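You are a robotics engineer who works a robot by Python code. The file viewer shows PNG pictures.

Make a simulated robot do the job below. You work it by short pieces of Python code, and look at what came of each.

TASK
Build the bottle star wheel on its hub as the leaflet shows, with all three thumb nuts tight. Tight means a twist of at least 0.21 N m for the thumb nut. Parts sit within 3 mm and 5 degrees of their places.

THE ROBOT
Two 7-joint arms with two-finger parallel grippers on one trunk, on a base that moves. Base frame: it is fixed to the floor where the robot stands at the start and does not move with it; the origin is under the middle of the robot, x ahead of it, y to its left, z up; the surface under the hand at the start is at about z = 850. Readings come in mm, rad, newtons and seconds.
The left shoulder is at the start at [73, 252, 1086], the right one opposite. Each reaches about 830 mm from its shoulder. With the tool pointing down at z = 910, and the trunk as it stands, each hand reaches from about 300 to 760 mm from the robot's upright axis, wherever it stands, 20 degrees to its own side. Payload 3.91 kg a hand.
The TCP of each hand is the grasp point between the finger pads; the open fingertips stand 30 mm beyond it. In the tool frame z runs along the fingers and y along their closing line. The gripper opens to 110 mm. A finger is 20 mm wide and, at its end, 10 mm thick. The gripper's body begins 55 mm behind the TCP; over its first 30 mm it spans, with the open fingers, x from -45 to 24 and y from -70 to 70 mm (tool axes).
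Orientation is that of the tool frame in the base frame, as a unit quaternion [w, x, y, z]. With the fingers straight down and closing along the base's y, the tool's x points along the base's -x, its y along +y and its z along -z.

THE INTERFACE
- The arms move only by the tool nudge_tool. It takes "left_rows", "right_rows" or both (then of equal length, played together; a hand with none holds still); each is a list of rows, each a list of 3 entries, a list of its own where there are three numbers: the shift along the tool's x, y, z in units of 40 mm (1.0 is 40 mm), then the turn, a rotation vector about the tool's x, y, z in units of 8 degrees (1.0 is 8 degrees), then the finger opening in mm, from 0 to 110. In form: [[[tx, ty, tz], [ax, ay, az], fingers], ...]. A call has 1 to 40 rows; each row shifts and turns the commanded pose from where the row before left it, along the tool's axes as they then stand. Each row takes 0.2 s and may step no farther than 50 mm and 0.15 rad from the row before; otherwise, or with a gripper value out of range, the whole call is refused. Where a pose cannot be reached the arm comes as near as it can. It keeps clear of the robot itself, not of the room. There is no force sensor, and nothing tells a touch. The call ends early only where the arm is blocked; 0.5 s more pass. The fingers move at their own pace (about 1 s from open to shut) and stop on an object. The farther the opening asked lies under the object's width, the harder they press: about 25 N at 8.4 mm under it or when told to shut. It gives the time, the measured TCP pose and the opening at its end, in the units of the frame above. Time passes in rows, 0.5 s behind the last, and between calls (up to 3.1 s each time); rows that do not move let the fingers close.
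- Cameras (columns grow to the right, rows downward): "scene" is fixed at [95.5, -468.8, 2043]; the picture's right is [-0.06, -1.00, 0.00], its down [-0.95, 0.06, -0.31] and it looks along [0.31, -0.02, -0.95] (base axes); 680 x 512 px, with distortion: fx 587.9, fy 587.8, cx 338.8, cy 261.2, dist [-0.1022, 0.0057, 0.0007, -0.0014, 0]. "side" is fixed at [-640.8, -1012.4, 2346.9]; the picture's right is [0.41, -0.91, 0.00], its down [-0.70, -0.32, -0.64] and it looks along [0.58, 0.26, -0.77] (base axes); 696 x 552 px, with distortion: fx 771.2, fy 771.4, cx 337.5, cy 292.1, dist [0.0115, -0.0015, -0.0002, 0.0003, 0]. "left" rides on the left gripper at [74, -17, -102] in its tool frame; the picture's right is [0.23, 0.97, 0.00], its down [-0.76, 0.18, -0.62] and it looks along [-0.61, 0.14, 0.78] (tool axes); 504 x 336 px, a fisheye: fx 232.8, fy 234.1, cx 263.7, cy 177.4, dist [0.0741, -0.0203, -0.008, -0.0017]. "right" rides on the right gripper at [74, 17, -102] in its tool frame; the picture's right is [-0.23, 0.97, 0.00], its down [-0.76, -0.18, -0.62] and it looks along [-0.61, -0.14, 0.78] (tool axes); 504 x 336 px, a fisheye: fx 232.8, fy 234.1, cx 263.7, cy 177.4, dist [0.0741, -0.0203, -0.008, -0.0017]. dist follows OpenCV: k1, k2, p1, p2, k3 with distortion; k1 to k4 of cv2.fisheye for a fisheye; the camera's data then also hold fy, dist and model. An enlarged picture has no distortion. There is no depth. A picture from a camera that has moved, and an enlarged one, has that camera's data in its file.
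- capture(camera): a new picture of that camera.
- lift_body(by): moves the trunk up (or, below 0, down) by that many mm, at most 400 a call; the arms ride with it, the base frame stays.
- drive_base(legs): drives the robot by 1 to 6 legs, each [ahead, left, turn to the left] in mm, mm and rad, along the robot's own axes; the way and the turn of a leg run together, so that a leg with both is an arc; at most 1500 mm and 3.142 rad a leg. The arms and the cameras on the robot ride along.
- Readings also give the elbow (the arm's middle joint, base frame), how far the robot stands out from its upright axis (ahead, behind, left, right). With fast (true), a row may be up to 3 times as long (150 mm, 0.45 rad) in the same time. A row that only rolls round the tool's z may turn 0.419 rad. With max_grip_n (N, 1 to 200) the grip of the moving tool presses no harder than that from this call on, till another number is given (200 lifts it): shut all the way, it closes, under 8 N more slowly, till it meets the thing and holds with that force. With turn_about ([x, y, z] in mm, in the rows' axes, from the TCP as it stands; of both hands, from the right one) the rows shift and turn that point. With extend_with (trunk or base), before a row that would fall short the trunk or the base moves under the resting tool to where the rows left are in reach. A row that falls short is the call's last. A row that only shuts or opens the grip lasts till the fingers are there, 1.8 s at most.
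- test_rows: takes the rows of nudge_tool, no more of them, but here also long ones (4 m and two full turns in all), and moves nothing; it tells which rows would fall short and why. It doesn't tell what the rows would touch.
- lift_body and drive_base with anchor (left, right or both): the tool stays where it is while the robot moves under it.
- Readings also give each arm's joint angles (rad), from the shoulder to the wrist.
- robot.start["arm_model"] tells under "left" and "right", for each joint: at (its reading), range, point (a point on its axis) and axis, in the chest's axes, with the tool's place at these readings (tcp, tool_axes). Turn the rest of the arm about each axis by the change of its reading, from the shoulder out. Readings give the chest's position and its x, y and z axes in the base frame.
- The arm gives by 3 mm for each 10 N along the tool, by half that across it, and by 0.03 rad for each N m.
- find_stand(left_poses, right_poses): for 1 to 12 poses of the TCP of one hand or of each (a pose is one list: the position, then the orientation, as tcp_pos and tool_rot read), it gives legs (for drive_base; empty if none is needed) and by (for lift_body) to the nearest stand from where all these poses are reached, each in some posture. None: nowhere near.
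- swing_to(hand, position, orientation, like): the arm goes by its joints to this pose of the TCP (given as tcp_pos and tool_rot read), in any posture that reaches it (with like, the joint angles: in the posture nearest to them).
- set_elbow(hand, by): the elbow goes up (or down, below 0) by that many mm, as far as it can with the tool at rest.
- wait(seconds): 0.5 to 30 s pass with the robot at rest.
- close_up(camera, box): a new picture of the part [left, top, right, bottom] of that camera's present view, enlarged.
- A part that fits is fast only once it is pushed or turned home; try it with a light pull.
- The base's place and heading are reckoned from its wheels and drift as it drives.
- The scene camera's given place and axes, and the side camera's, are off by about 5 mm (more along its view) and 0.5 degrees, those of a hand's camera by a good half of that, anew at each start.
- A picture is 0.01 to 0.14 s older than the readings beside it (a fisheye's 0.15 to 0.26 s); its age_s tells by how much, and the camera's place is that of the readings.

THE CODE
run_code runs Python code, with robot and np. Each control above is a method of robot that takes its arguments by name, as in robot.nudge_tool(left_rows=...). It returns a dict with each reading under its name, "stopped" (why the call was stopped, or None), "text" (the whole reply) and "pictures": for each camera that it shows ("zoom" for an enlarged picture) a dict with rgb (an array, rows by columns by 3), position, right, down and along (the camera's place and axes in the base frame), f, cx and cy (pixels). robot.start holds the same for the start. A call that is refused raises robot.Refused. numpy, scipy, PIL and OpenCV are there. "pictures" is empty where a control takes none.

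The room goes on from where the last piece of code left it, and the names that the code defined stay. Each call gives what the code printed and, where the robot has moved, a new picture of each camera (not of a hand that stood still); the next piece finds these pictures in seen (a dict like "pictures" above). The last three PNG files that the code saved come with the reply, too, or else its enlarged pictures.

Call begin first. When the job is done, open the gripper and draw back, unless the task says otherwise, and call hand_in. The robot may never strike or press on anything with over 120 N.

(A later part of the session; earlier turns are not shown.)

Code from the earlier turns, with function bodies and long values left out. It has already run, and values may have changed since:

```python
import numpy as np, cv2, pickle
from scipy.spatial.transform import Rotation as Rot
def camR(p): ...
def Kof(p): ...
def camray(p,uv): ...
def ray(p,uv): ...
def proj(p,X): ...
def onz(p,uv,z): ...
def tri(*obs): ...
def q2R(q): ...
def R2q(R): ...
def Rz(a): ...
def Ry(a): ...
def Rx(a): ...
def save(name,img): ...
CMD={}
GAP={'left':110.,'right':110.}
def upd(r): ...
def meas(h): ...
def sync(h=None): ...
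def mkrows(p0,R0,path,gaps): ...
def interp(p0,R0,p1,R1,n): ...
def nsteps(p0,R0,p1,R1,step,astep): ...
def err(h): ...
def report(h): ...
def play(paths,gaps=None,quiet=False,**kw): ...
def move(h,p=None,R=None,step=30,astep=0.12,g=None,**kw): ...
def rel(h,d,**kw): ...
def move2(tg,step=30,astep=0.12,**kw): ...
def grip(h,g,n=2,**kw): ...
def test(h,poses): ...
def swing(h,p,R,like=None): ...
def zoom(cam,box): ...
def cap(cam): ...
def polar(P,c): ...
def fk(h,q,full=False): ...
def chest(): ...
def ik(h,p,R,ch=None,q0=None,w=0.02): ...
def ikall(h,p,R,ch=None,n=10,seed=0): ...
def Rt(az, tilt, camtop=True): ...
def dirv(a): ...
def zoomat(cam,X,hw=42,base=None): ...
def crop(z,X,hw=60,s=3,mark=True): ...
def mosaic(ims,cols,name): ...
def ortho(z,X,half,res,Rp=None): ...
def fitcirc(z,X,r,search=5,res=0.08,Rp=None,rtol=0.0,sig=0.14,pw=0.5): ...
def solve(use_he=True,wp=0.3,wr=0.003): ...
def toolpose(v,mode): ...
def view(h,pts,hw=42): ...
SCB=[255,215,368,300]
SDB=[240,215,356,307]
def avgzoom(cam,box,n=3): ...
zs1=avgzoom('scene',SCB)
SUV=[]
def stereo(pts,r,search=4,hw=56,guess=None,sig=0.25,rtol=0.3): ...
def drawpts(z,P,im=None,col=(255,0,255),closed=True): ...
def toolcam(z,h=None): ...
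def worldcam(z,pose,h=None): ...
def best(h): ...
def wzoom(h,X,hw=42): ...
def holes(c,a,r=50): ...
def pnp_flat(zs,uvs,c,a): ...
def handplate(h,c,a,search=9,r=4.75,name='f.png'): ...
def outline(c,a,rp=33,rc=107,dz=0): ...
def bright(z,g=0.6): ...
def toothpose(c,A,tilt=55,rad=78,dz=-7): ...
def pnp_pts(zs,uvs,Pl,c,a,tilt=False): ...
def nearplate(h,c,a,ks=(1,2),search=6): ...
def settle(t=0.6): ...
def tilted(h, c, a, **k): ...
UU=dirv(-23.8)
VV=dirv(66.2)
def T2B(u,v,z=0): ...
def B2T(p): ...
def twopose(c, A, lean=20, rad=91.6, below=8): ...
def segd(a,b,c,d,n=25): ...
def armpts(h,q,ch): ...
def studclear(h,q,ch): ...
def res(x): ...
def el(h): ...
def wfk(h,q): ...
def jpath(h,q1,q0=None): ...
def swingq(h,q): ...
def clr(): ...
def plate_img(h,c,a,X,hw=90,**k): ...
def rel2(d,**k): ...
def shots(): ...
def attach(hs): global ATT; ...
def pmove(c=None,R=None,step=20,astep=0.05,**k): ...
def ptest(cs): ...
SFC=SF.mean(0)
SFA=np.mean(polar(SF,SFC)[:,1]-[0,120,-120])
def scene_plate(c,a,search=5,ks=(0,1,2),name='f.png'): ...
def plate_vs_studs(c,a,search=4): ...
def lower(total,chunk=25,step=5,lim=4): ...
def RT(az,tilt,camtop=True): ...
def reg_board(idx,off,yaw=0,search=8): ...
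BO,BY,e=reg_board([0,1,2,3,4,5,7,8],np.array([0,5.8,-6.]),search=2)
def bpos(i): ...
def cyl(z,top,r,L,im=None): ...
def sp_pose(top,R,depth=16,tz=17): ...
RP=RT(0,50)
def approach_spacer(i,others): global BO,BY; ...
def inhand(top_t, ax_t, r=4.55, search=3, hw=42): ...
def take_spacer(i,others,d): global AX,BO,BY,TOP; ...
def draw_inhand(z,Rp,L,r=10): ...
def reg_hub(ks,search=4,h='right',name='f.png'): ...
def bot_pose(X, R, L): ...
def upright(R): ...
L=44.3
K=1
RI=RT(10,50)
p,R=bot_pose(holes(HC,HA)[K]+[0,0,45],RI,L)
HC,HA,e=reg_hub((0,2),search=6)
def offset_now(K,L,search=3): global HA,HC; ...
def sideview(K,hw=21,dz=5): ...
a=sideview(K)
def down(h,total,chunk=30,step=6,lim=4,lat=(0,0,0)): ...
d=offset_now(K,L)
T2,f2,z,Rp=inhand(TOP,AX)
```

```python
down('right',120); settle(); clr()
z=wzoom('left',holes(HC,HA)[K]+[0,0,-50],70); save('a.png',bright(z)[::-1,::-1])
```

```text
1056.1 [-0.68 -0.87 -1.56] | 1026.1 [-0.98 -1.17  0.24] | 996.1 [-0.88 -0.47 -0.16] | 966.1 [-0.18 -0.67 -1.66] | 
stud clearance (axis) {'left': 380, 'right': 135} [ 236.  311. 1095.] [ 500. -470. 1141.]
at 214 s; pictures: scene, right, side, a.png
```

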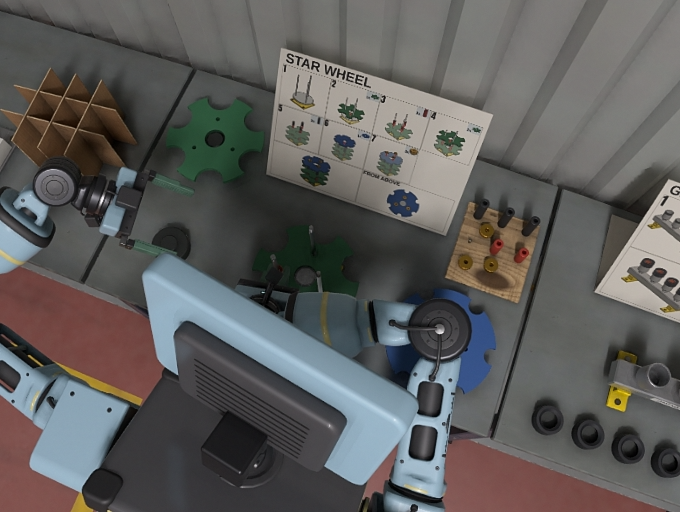

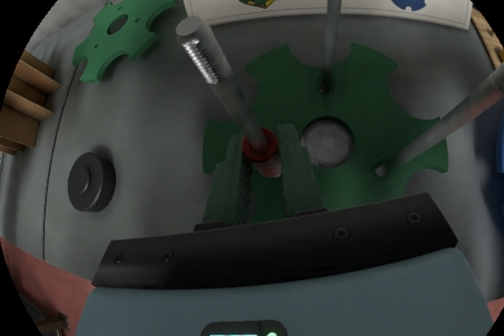

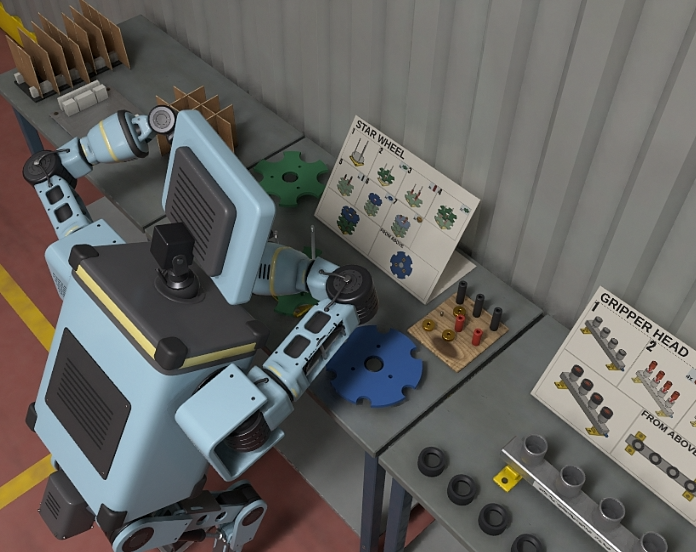

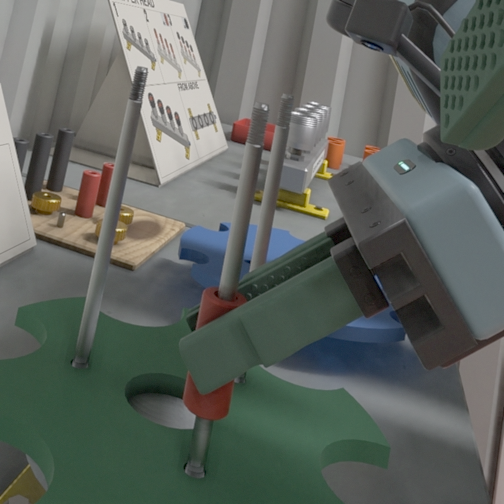

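```python
down('right',25,chunk=13,step=3); settle()
z=wzoom('left',holes(HC,HA)[K]+[0,0,-130],30); a=bright(z)[::-1,::-1]
def release_back(h='right',g=42,back=45,ztop=1130):
    grip(h,g,n=3,quiet=True); R=CMD[h][1]
    rel(h,-R[:,2]*back,step=12,quiet=True)
    move(h,CMD[h][0]*[1,1,0]+[0,0,ztop],quiet=True)
release_back()
z=wzoom('left',holes(HC,HA)[K]+[0,0,-130],30); mosaic([a,bright(z)[::-1,::-1]],2,'a.png')
move('right',sp_pose(bpos(1),RP)*[1,1,0]+[0,0,1130]-40*UU,RP,quiet=True)
d=approach_spacer(1,[1,2,3,4,5])
```

```text
953.1 [-1.68 -0.67  0.24] | 941.1 [-1.88 -1.57  0.94] | 
STOPPED time: 222.5
left_tcp_pos: [501.4, -182.7, 1093.7]
left_tool_rot: [0.309, 0.681, 0.535, -0.393]
left_finger_gap: 110.1
left_joint angles: [2.07, 1.48, -1.222, 1.974, 2.503, -1.175, -0.929]
left_elbow: [344.3, 193.0, 1097.6]
right_tcp_pos: [394.8, -414.1, 1022.1]
right_tool_rot: [0.035, 0.902, -0.104, 0.418]
right_finger_gap: 26.6
right_joint angles: [2.396, 0.154, -1.592, 2.196, -2.161, 1.644, 1.862]
right_elbow: [232.7, -693.5, 1182.7]
right joints allow a turn about the tool's z of: [1.396, -5.061]
trunk travel left (down, up): [-354.0, 160.0]
robot x, y, heading: [-14.6, -278.7, -0.424]
stands out: [501.0, 306.0, 648.0, 338.0]
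chest position: [35.7, -305.1, 1097.7]
chest axes: [[0.7856, -0.3514, -0.5093], [0.4078, 0.9131, -0.001], [0.4654, -0.2069, 0.8606]]
stopped in row 5 (right hand): the arm was blocked; the commanded pose is now the measured one
right p [ 394.8 -414.1 1022.1] err [ -42.51  382.35 -107.9 ] aerr [ 1.43 -0.02 11.28] gap 26.6 J [ 2.4   0.15 -1.59  2.2  -2.16  1.64  1.86] stop stopped in row 5 (right hand): the arm was blocked; the commanded pose is now the measured one
Traceback (most recent call last):
  File "code63", line 9, in <module>
    move('right',sp_pose(bpos(1),RP)*[1,1,0]+[0,0,1130]-40*UU,RP,quiet=True)
    ~~~~^^^^^^^^^^^^^^^^^^^^^^^^^^^^^^^^^^^^^^^^^^^^^^^^^^^^^^^^^^^^^^^^^^^^
RuntimeError: stopped: stopped in row 5 (right hand): the arm was blocked; the commanded pose is now the measured one
at 223 s; pictures: scene, right, left, side, a.png
```

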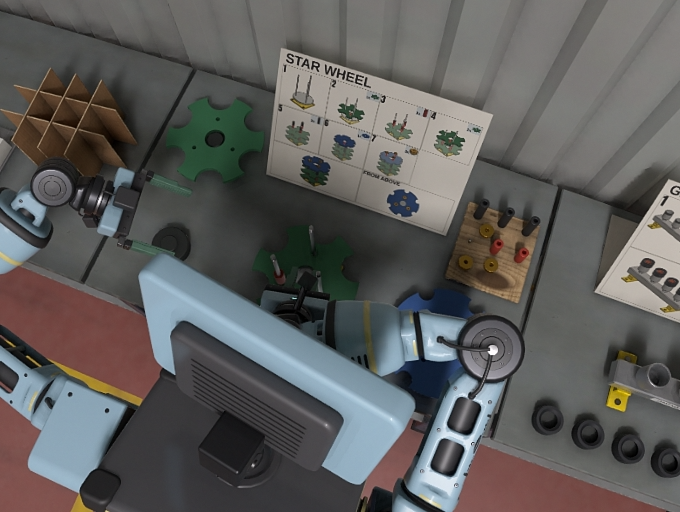

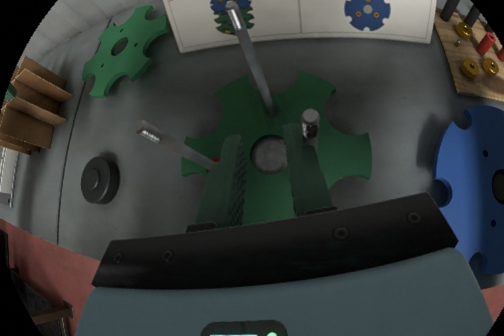

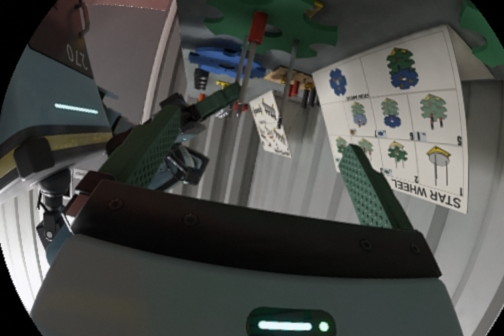

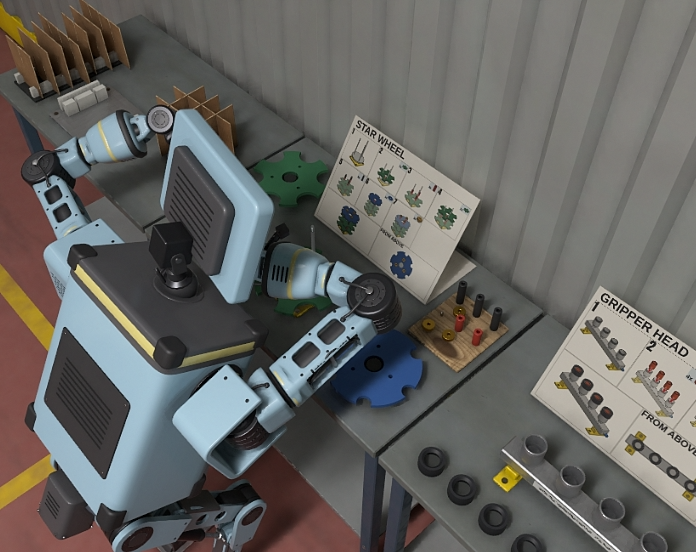

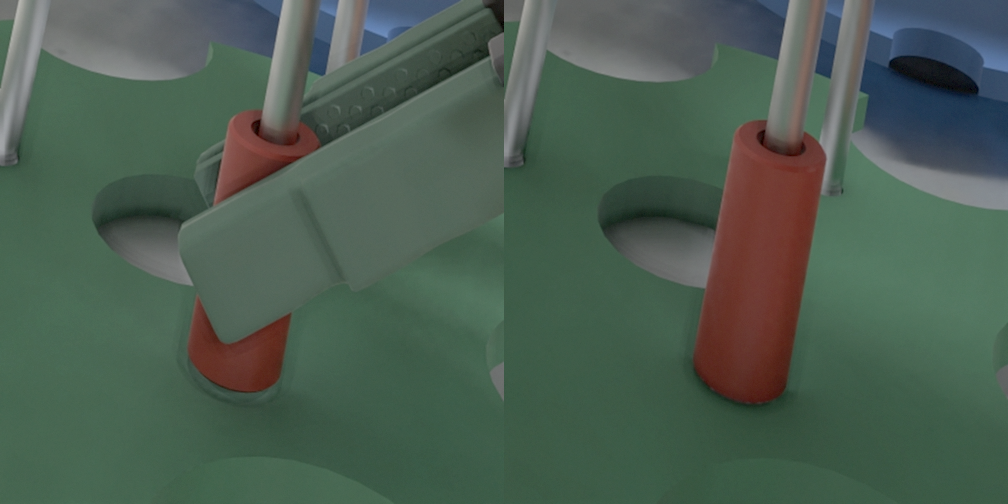

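```python
def play(paths,gaps=None,quiet=False,tol=9,**kw):
    n=len(next(iter(paths.values())))
    for i in range(0,n,40):
        a={}
        for h,path in paths.items():
            g=gaps[h] if gaps and h in gaps else [GAP[h]]*n
            a[h+'_rows']=mkrows(*CMD[h],path[i:i+40],g[i:i+40])
        r=upd(robot.nudge_tool(**a,**kw))
        for h,path in paths.items():
            CMD[h]=path[i:i+40][-1]
            if gaps and h in gaps: GAP[h]=gaps[h][i:i+40][-1]
        extra=[l for l in r['text'].split('\n') if 'short' in l or 'stopped' in l or 'row' in l]
        bad=[h for h in paths if np.linalg.norm(err(h)[0])>tol or np.linalg.norm(err(h)[1])>3]
        if r['stopped'] or extra or bad:
            print('PROBLEM',extra)
            for h in paths: report(h); sync(h)
            raise RuntimeError('move did not end as commanded: '+str(r['stopped']))
    if not quiet:
        for h in paths: report(h)
    return r
sync(); GAP['right']=27.
print(B2T(CMD['right'][0]), B2T(holes(HC,HA)[2]))
rel('right',8*VV,step=4)
test('right',[(CMD['right'][0]+[0,0,110],CMD['right'][1])])
test('right',[(T2B(498,-165,970),RI),(T2B(498,-165,1130),RI)])
```

```text
[ 528.33 -219.57 1022.1 ] [ 545.37 -244.24 1053.47]
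right p [ 398.1 -407.9 1021.1] err [ 0.07 -1.12 -1.  ] aerr [-0.14 -0.24 -0.31] gap 26.9 J [ 2.4   0.12 -1.59  2.17 -2.16  1.66  1.87] stop None
every row is in reach
right hand would fall short: row 2 (row 2: the arm would meet the robot's body; short by 103.0 mm and 0.0 rad; the last pose is in reach with the trunk moved by 50.0 mm; with extend_with the robot looks for a place from which the rows are in reach)
at 224 s; pictures: scene, right, side
```

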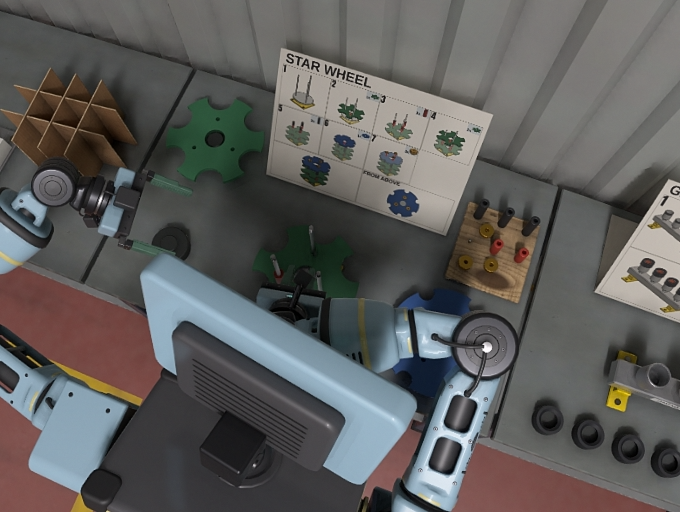

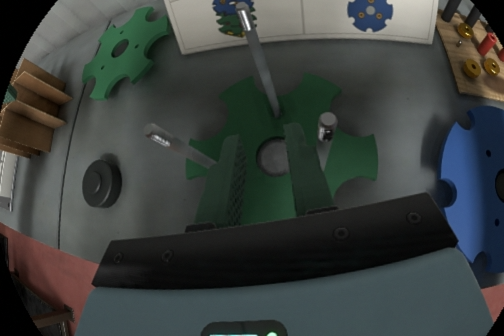

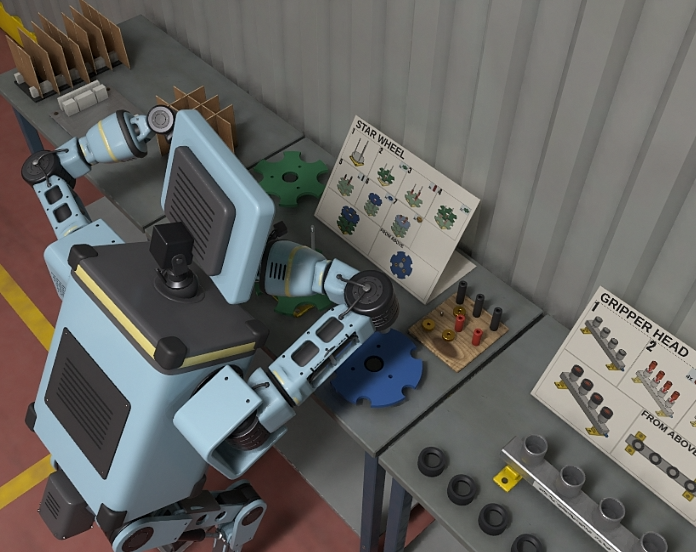

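```python
rel('right',[0,0,110],step=15)
test('right',[(sp_pose(bpos(1),RP)*[1,1,0]+[0,0,1130]-40*UU,RP)])
move('right',sp_pose(bpos(1),RP)*[1,1,0]+[0,0,1130]-40*UU,RP); settle()
za=avgzoom('scene',SCB,2); zb=avgzoom('side',SDB,2)
for k in range(3):
    X=onz(zs1,SUV[k][0],SFC[2]); f=fitcirc(za,X,3.0,search=1.5,sig=0.25); print(k,f['C']-X)
mosaic([za['rgb'],zb['rgb']],2,'a.png')
```

```text
right p [ 399.  -408.4 1131. ] err [ 0.97 -1.62 -1.1 ] aerr [-0.11  0.02 -0.3 ] gap 26.9 J [ 2.54  0.15 -1.38  2.04 -1.94  1.7   1.68] stop None
every row is in reach
right p [ 433.6 -797.7 1130.2] err [-3.71 -1.25  0.2 ] aerr [-0.22 -0.09 -0.64] gap 26.9 J [ 2.38  0.95 -1.44  1.85 -2.01  1.33  0.93] stop None
0 [0.04 0.08 0.  ]
1 [0.13 0.1  0.  ]
2 [0.46 0.04 0.  ]
at 230 s; pictures: scene, right, side, a.png
```

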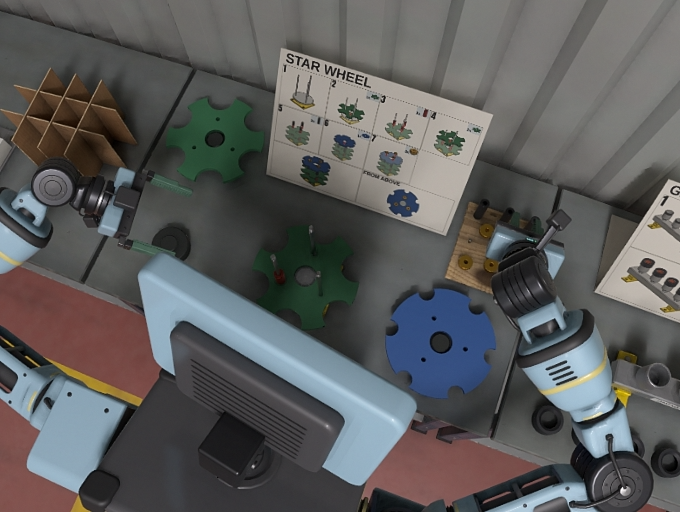

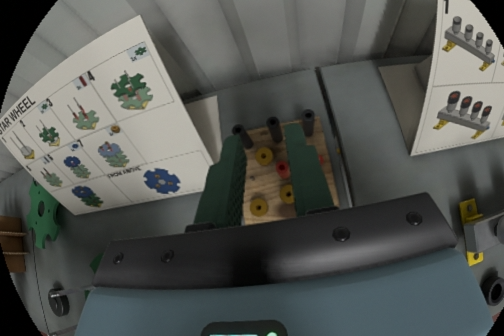

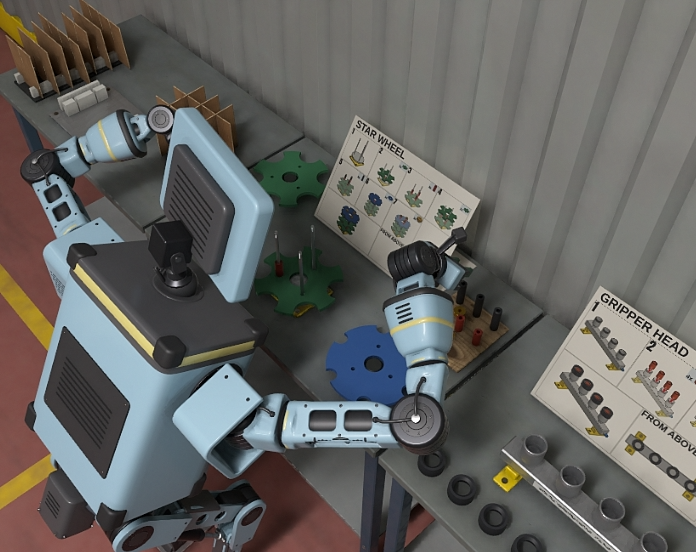

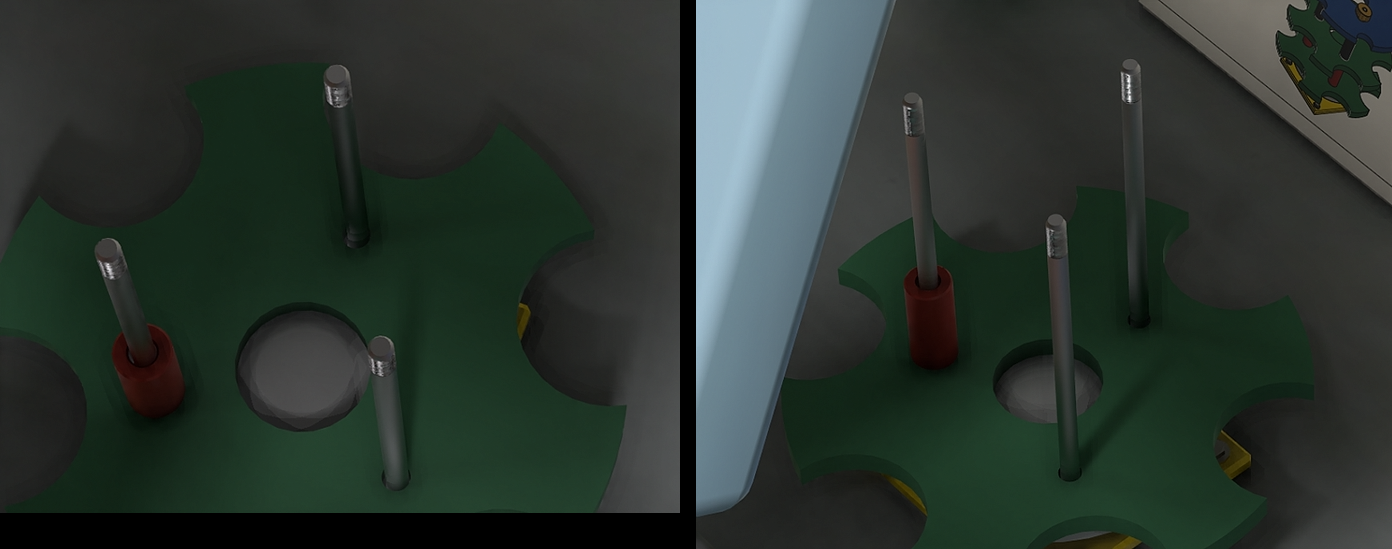

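```python
def resync(h,w=0.4):
    p,R=CMD[h]; e,a=err(h); CMD[h]=(p+w*e,Rot.from_rotvec(np.radians(a)*w).as_matrix()@R)
resync('right',0.7)
def approach_spacer(i,others):
    global BO,BY
    move('right',sp_pose(bpos(i),RP)+[0,0,75],RP,g=42,quiet=True); settle(); resync('right')
    BO,BY,e=reg_board(others,BO,BY,search=6); print(BO,BY,e); assert e<0.6
    move('right',sp_pose(bpos(i),RP),RP,step=10); settle(); resync('right',0.3)
    BO,BY,e=reg_board(others,BO,BY,search=3); d=sp_pose(bpos(i),RP)-best('right')[0]; print(BO,BY,e,'d',d); assert e<0.6 and np.abs(d).max()<4; return d
d=approach_spacer(1,[1,2,3,4,5])
z,Rp=take_spacer(1,[1,2,3,4,5],d); save('a.png',draw_inhand(z,Rp,45))
```

```text
[[-0.24 -0.04 -0.15 -0.39 -0.4 ]
 [ 0.19  0.24  0.2   0.16  0.38]]
[-0.33  5.78 -6.96] 0.01315928407318241 0.12619773614751395
right p [ 474.9 -814.4  898.3] err [ 1.1  -2.    0.76] aerr [ 0.25 -0.14 -0.28] gap 41.8 J [ 1.95  0.92 -1.59  1.77 -2.47  0.96  1.16] stop None
[[ 0.33  0.44  0.69  0.48  0.44]
 [-0.44 -0.44 -0.15 -0.39 -0.41]]
[-0.03  5.43 -6.79] 0.07506156295889026 0.08894994446922055 d [-0.41  0.74 -0.38]
[[-0.43 -0.2  -0.58 -0.76 -0.68]
 [ 0.77  1.04  0.84  0.94  1.26]]
before [12.18 -0.61  5.87] 0.10983145396836846
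closed [12.13  0.09  5.81] 4.546838857554416 19.2
right p [ 473.2 -811.   921.8] err [-0.52  1.17  0.38] aerr [ 0.14 -0.09 -0.12] gap 19.2 J [ 2.02  0.93 -1.6   1.8  -2.41  0.99  1.15] stop None
lifted [12.14  0.1   5.83] 4.544493523808805 18.9
at 241 s; pictures: scene, right, side, f.png, a.png
```

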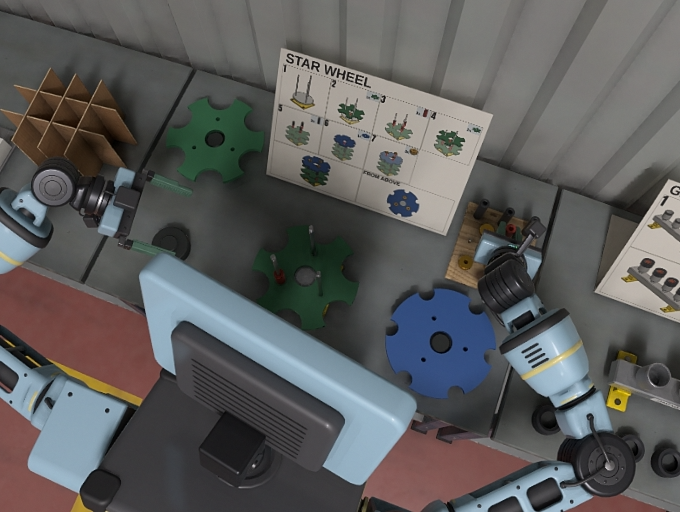

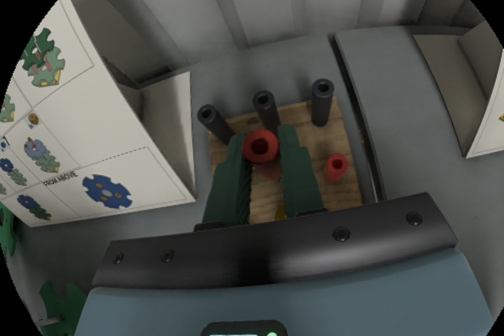

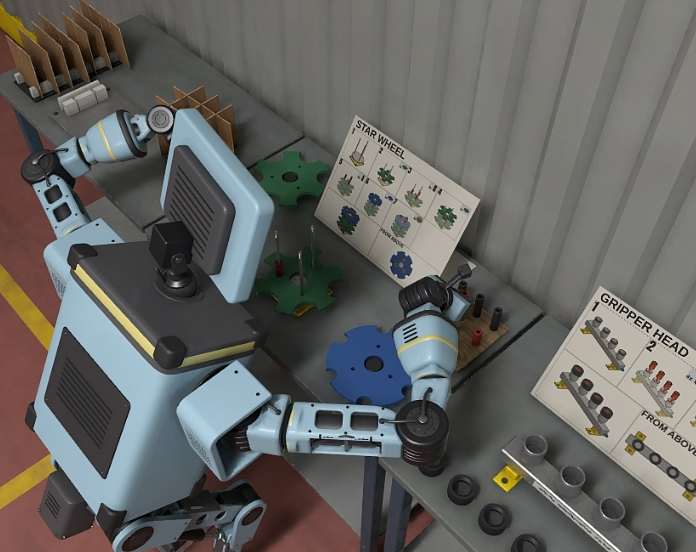

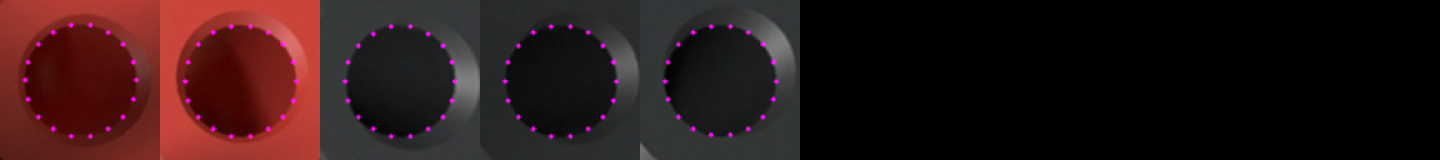

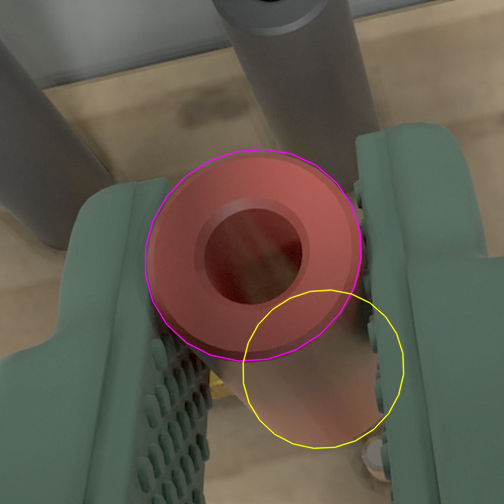

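```python
def to_stud(K,az,L,via=None,tilt=50):
    global HC,HA,RI
    RI=RT(az,tilt); p,R=bot_pose(holes(HC,HA)[K]+[0,0,35],RI,L)
    up=CMD['right'][0]*[1,1,0]+[0,0,p[2]]
    way=[(up,CMD['right'][1])]+([(via*[1,1,0]+[0,0,p[2]],R)] if via is not None else [])+[(p,R)]
    t=test('right',way+[(p-[0,0,185],R)])
    assert 'every row' in t['text']
    for a,b in way: move('right',a,b,quiet=True)
    settle(); resync('right'); clr()
    HC,HA,e=reg_hub([k for k in range(3) if k!=K],search=5); print(HC,HA)
    move('right',*bot_pose(holes(HC,HA)[K]+[0,0,5],RI,L),step=10); settle()
    d=offset_now(K,L)
    for it in range(3):
        if np.hypot(*d[:2])<0.55 and d[2]<4.5: break
        rel('right',-d*[0.9,0.9,1]+[0,0,3],quiet=True); settle(); d=offset_now(K,L)
    save('a.png',sideview(K)); return d
K=0; d=to_stud(0,105,L,via=T2B(640,-380))
```

```text
every row is in reach
stud clearance (axis) {'left': 383, 'right': 249} [ 232.  316. 1100.] [ 496. -592. 1130.]
[ 440.95 -413.78 1053.34] -23.849280676282955
right p [ 483.2 -445.4 1097.2] err [-1.39  0.67  0.11] aerr [-0.11 -0.04  0.28] gap 18.9 J [ 2.15  0.3  -1.21  1.38 -1.02  1.28 -0.73] stop None
hub [ 440.86 -414.16 1053.31] -23.75 bottom - stud [-0.7   0.6   5.18] table [-0.88  0.27  5.18]
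hub [ 441.81 -414.89 1052.73] -23.7 bottom - stud [-0.76  0.63  4.12] table [-0.95  0.27  4.12]
hub [ 440.81 -414.03 1052.75] -23.72 bottom - stud [ 0.24 -0.46  2.19] table [ 0.41 -0.32  2.19]
at 252 s; pictures: scene, right, side, f.png, a.png
```

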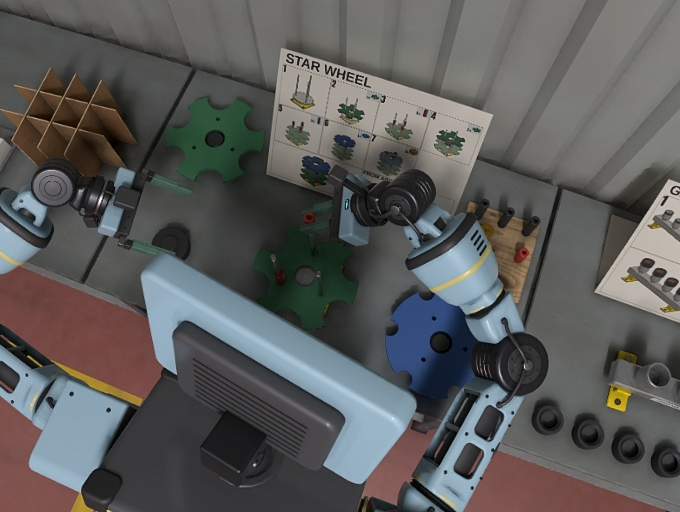

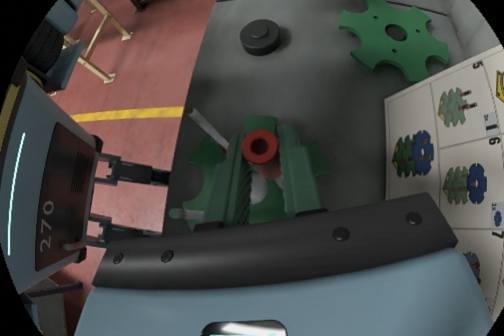

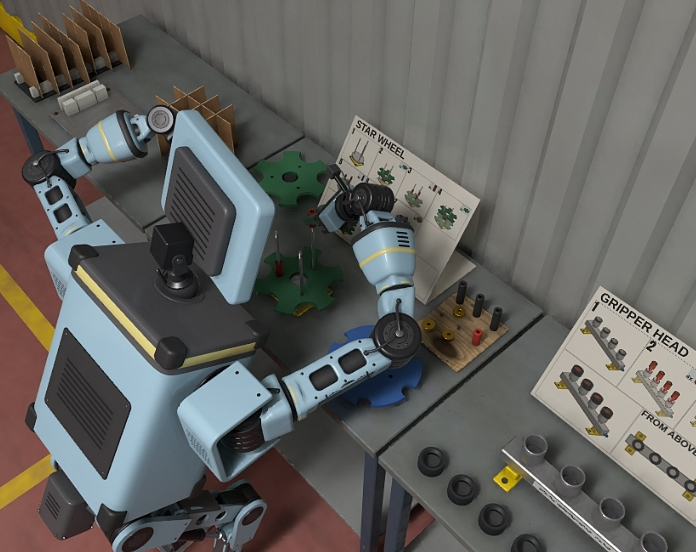

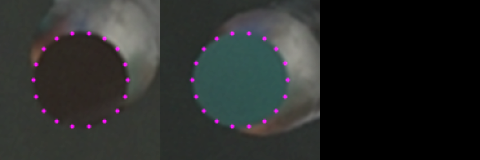

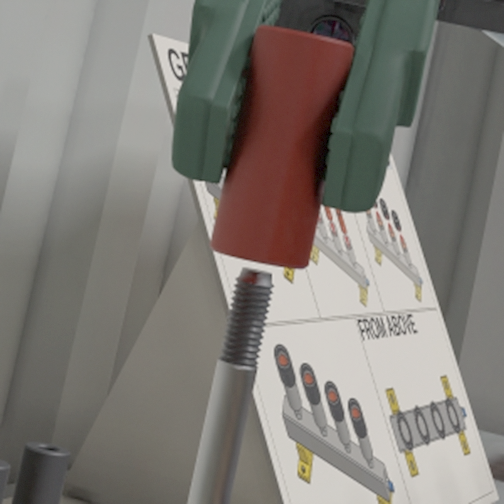

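```python
def thread(K,L,d,travel):
    rel('right',[-d[0]*.5,-d[1]*.5,-d[2]-7],step=1.5); settle()
    d=offset_now(K,L); T2,f2,z,Rp=inhand(TOP,AX); print('shift in hand',T2-TOP)
    assert d[2]<-5 and np.linalg.norm(T2-TOP)<0.6
    rem=travel+d[2]
    assert down('right',rem-20); assert down('right',20,chunk=10,step=3); settle(); clr()
thread(0,L,d,152.4)
a=bright(wzoom('left',holes(HC,HA)[K]+[0,0,-130],30))[::-1,::-1]
release_back()
b=bright(wzoom('left',holes(HC,HA)[K]+[0,0,-130],30))[::-1,::-1]; mosaic([a,b],2,'a.png'); report('right')
```

```text
right p [ 484.4 -447.4 1084.2] err [-1.37 -0.45 -0.4 ] aerr [-0.11 -0.04  0.28] gap 18.9 J [ 2.12  0.31 -1.22  1.39 -1.03  1.27 -0.74] stop None
hub [ 440.59 -414.91 1053.57] -23.73 bottom - stud [ 0.81 -0.15 -7.87] table [ 0.8   0.19 -7.87]
shift in hand [-0.05  0.03 -0.06]
1054.6 [-0.87  0.35 -0.9 ] | 1024.6 [-2.57  0.25  0.6 ] | 994.6 [-0.77  0.15 -1.5 ] | 964.6 [-1.17 -0.85 -1.  ] | 960.1 [-1.37 -0.25 -0.37] | 
950.1 [-0.57  0.05 -0.97] | 940.1 [-2.17  0.15 -0.17] | 
stud clearance (axis) {'left': 384, 'right': 154} [ 235.  314. 1094.] [ 488. -605. 1023.]
right p [ 476.8 -476.8 1129.8] err [-3.7   4.21 -0.2 ] aerr [-0.08 -0.16  0.13] gap 42.1 J [ 2.17  0.34 -1.17  1.35 -0.99  1.37 -0.75] stop None
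at 267 s; pictures: scene, right, side, f.png, a.png
```

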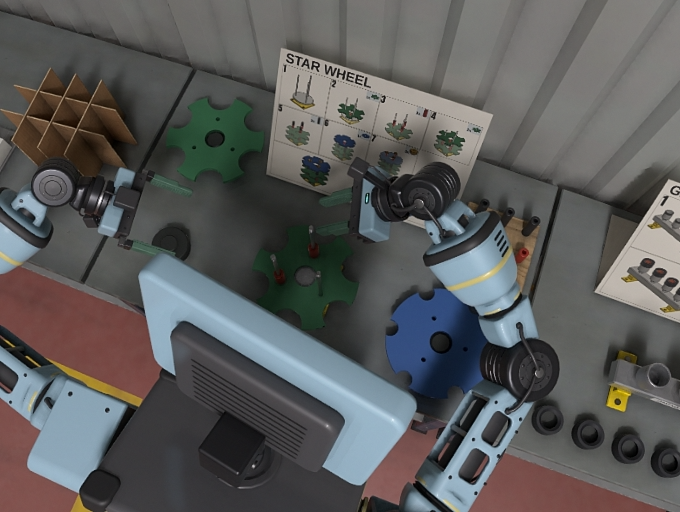

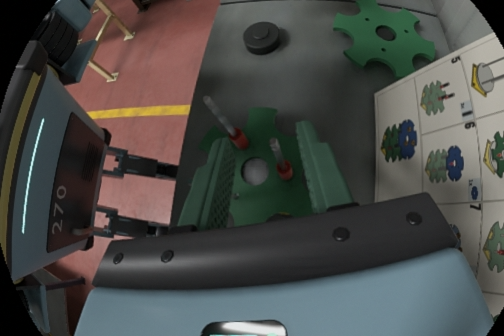

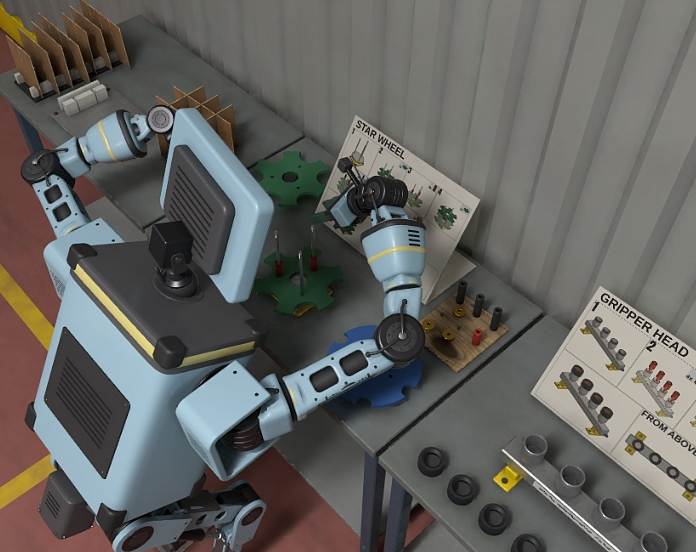

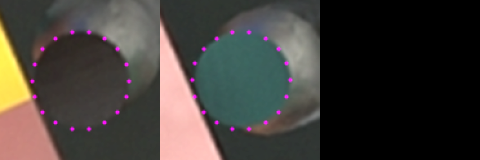

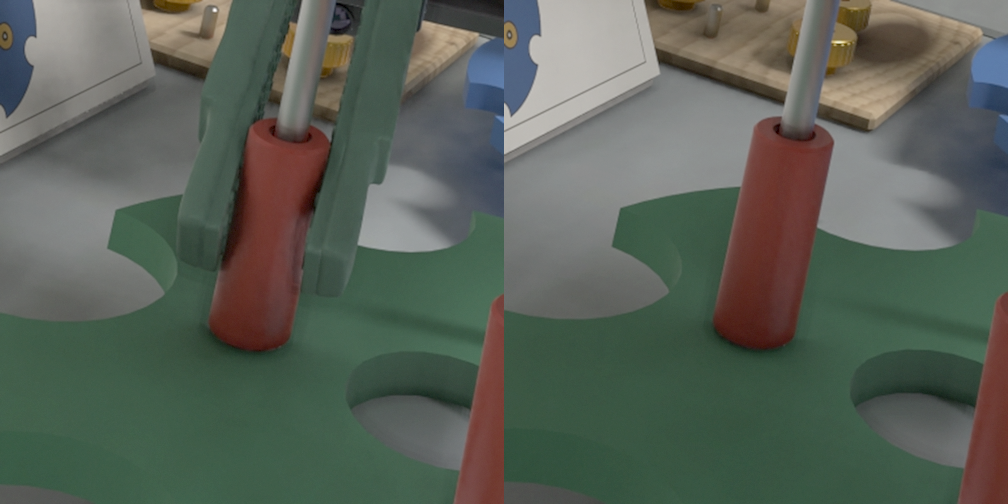

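```python
move('right',T2B(700,-500,1130),RP,quiet=True)
d=approach_spacer(2,[2,4,5,8])
z,Rp=take_spacer(2,[2,4,5],d); save('b.png',draw_inhand(z,Rp,45))
K=2; d=to_stud(2,40,L,via=T2B(600,-400))
```

```text
[[ 0.91  1.14  0.88  1.07]
 [-1.21 -1.36 -1.38 -0.98]]
[ 0.55  5.02 -6.67] -0.022950946832161898 0.1517540070122152
right p [ 451.6 -863.7  900.3] err [-0.73 -0.53  2.12] aerr [ 0.02 -0.04  0.25] gap 42.1 J [ 2.03  1.02 -1.66  1.75 -2.38  0.85  1.06] stop None
[[-1.35 -1.26 -1.52 -1.24]
 [-0.3  -0.27 -0.23 -0.26]]
[-0.75  4.76 -6.69] -0.06931078225147567 0.0745687885829085 d [-0.73  0.17 -1.65]
[[-0.4  -0.9  -0.94]
 [ 0.36  0.6   0.82]]
before [12.24  0.08  5.87] 0.09376398257535357
closed [12.26  0.17  5.89] 4.53683751073073 19.1
right p [ 453.1 -862.3  921.4] err [1.78 0.89 0.12] aerr [-0.01  0.   -0.22] gap 18.8 J [ 2.07  1.02 -1.66  1.76 -2.33  0.88  1.04] stop None
lifted [12.26  0.16  5.89] 4.522084991722825 18.8
every row is in reach
stud clearance (axis) {'left': 384, 'right': 251} [ 235.  310. 1094.] [ 453. -649. 1209.]
[ 438.95 -414.96 1051.65] -23.908474091703916
right p [ 386.  -446.  1097.1] err [-0.57  1.76  1.75] aerr [-0.    0.18 -0.2 ] gap 18.8 J [ 2.47  0.5  -1.44  2.25 -1.93  1.23  1.22] stop None
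hub [ 439.84 -411.99 1049.3 ] -27.17 bottom - stud [ 0.33 -4.36  8.06] table [ 2.06 -3.85  8.06]
hub [ 438.62 -413.21 1048.98] -27.54 bottom - stud [1.63 0.23 3.4 ] table [1.4  0.86 3.4 ]
hub [ 438.21 -413.34 1048.94] -27.45 bottom - stud [1.14 0.42 3.24] table [0.87 0.84 3.24]
hub [ 437.59 -413.34 1047.33] -29.13 bottom - stud [ 1.56 -1.82  4.58] table [ 2.16 -1.03  4.58]
at 294 s; pictures: scene, right, side, b.png, f.png, a.png
```

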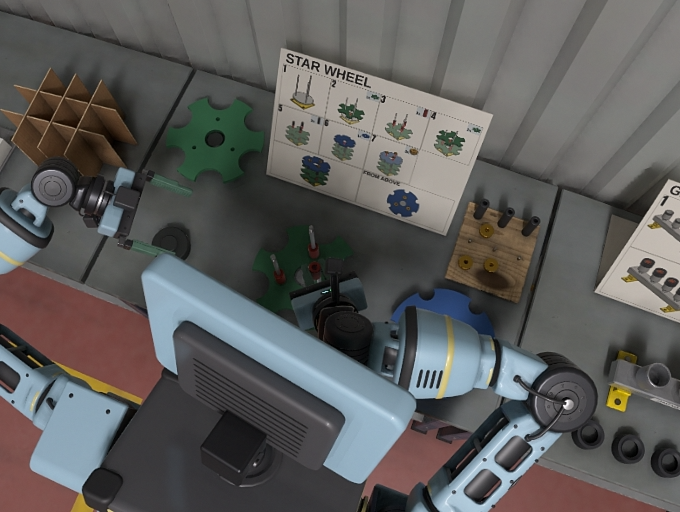

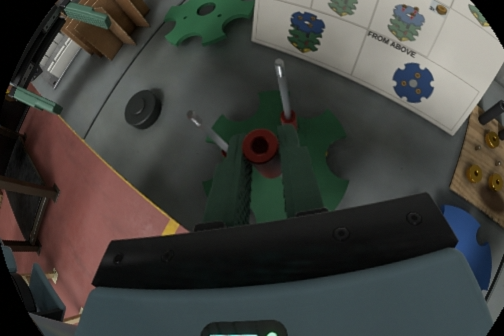

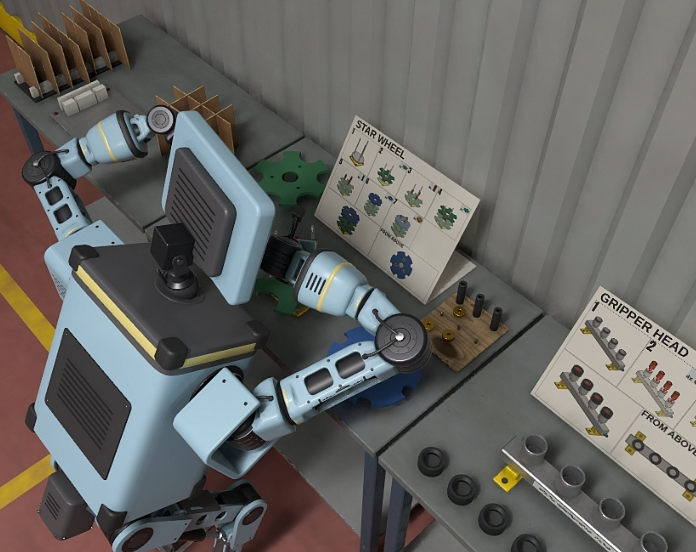

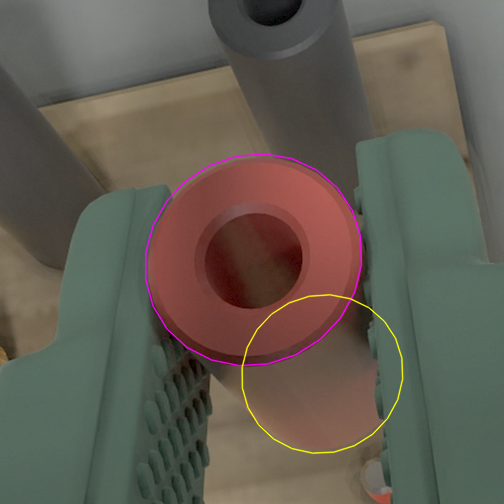

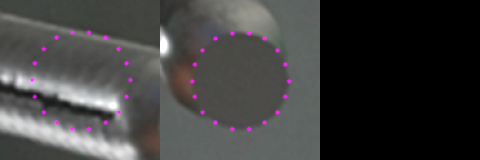

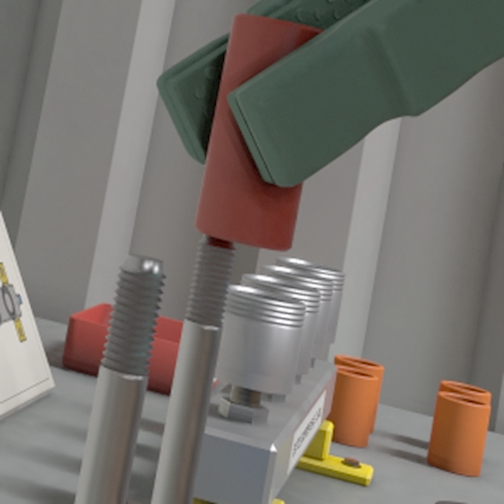

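```python
rel('right',[0,0,6],step=3); settle()
HA0=-23.85; HZ0=1052.8
def reg_hub(ks,search=4,h='right',name='f.png'):
    ks=list(ks); c0=HC*[1,1,0]+[0,0,HZ0]; P=holes(c0,HA0)[ks]; zs=[wzoom(h,X) for X in P]
    fs=[fitcirc(z,X,3.0,search=search,rtol=0.2) for z,X in zip(zs,P)]; best_=None
    for lead in range(len(ks)):
        dd=fs[lead]['C']-P[lead]
        f2=[fs[j] if j==lead else fitcirc(zs[j],P[j]+dd,3.0,search=1.0,rtol=0.2) for j in range(len(ks))]
        x,e=pnp_pts(zs,[f['uv'] for f in f2],[50*dirv(120*k) for k in ks],c0,HA0)
        cost=abs(x[3]-HA0)/0.3+abs(x[2]-HZ0)/1.5-5*sum(f['score'] for f in f2)
        if best_ is None or cost<best_[0]: best_=(cost,x,e,f2)
    _,x,e,f2=best_
    if name: mosaic([f['vis'] for f in f2],3,name)
    assert abs(x[3]-HA0)<0.8 and abs(x[2]-HZ0)<3.5,(x,'hub fit doubtful')
    return x[:3],x[3],e
HC=np.array([439.5,-415,1052.5])
d=offset_now(K,L); T2,f2,z,Rp=inhand(TOP,AX); print('shift in hand',T2-TOP)
save('a.png',sideview(K))
```

```text
right p [ 382.4 -443.2 1094.8] err [-1.39  1.21 -0.84] aerr [-0.04  0.07 -0.36] gap 18.8 J [ 2.47  0.49 -1.43  2.25 -1.93  1.24  1.23] stop None
hub [ 440.26 -415.14 1052.83] -23.68 bottom - stud [-4.87  4.24  3.79] table [-6.16  1.91  3.79]
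shift in hand [0.01 0.02 0.01]
at 295 s; pictures: scene, right, side, f.png, a.png
```

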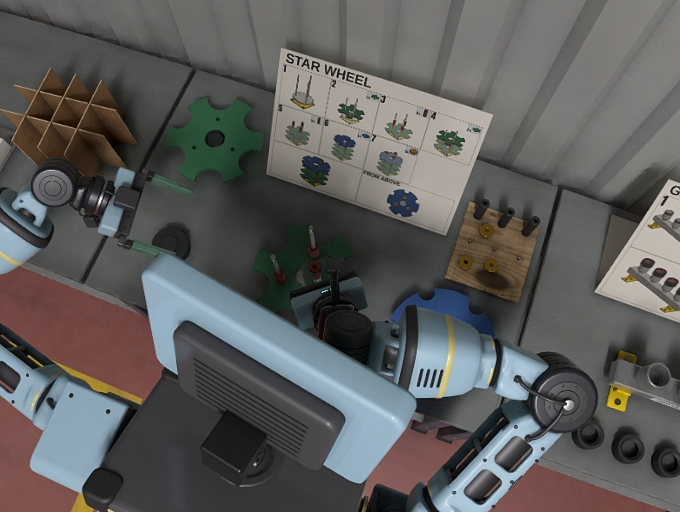

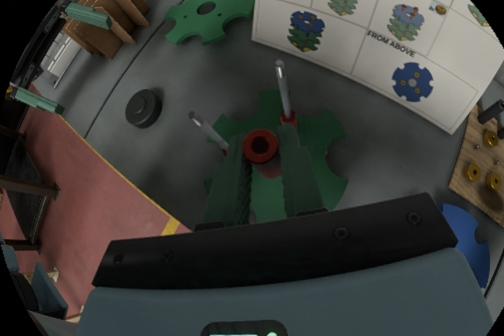

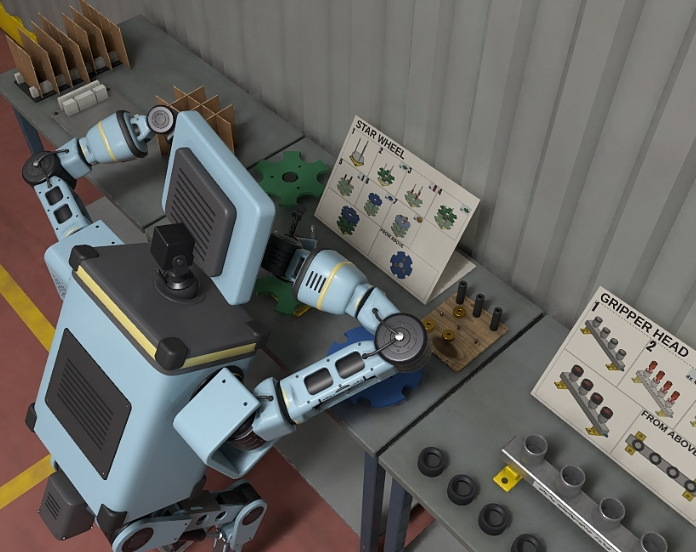

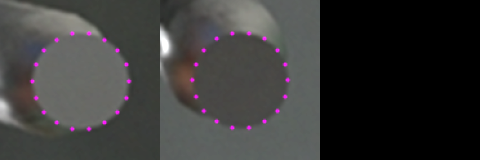

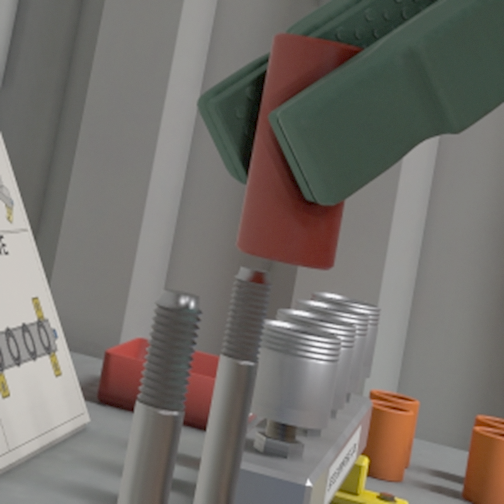

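```python
def center(K,L,d,hz=3,tol=0.6):
    for it in range(4):
        if np.hypot(*d[:2])<tol and d[2]<hz+1.5: break
        rel('right',-d*[0.9,0.9,1]+[0,0,hz],step=4,quiet=True); settle(); d=offset_now(K,L)
    assert np.hypot(*d[:2])<1.0
    return d
d=center(K,L,d); s0=sideview(K)
thread(K,L,d,152.4)
release_back(); report('right')
mosaic([s0,bright(wzoom('left',HC+[0,0,-130],45))[::-1,::-1]],2,'a.png')
```

```text
hub [ 440.85 -415.39 1053.26] -23.79 bottom - stud [-1.21  0.71  2.76] table [-1.39  0.16  2.76]
hub [ 440.73 -414.81 1052.7 ] -23.73 bottom - stud [ 0.02 -0.64  2.85] table [ 0.28 -0.58  2.85]
hub [ 440.55 -415.28 1053.12] -23.65 bottom - stud [1.06 0.95 2.74] table [0.59 1.3  2.74]
hub [ 440.61 -415.24 1054.2 ] -23.73 bottom - stud [-0.05 -0.1   2.65] table [-0.   -0.11  2.65]
right p [ 388.8 -447.8 1088. ] err [0.49 1.29 2.14] aerr [-0.04  0.07 -0.36] gap 18.8 J [ 2.44  0.5  -1.44  2.26 -1.96  1.23  1.22] stop None
hub [ 441.   -414.68 1053.66] -23.72 bottom - stud [-0.18 -0.88 -5.53] table [ 0.19 -0.88 -5.53]
shift in hand [0.01 0.03 0.01]
1055.9 [-1.21  1.09  0.04] | 1025.9 [-0.01  1.99  0.34] | 995.9 [0.69 2.49 2.44] | 965.9 [-0.21  0.49 -0.96] | 959.0 [ 1.19  0.39 -2.19] | 
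949.0 [-0.41  1.09  0.41] | 939.0 [-0.81  1.99  0.31] | 
stud clearance (axis) {'left': 383, 'right': 157} [ 236.  314. 1094.] [ 481. -650. 1093.]
right p [ 353.5 -458.5 1132.5] err [-1.7  0.2  2.5] aerr [0.03 0.03 0.06] gap 41.9 J [ 2.53  0.56 -1.35  2.29 -1.8   1.27  1.19] stop None
at 315 s; pictures: scene, right, side, f.png, a.png
```

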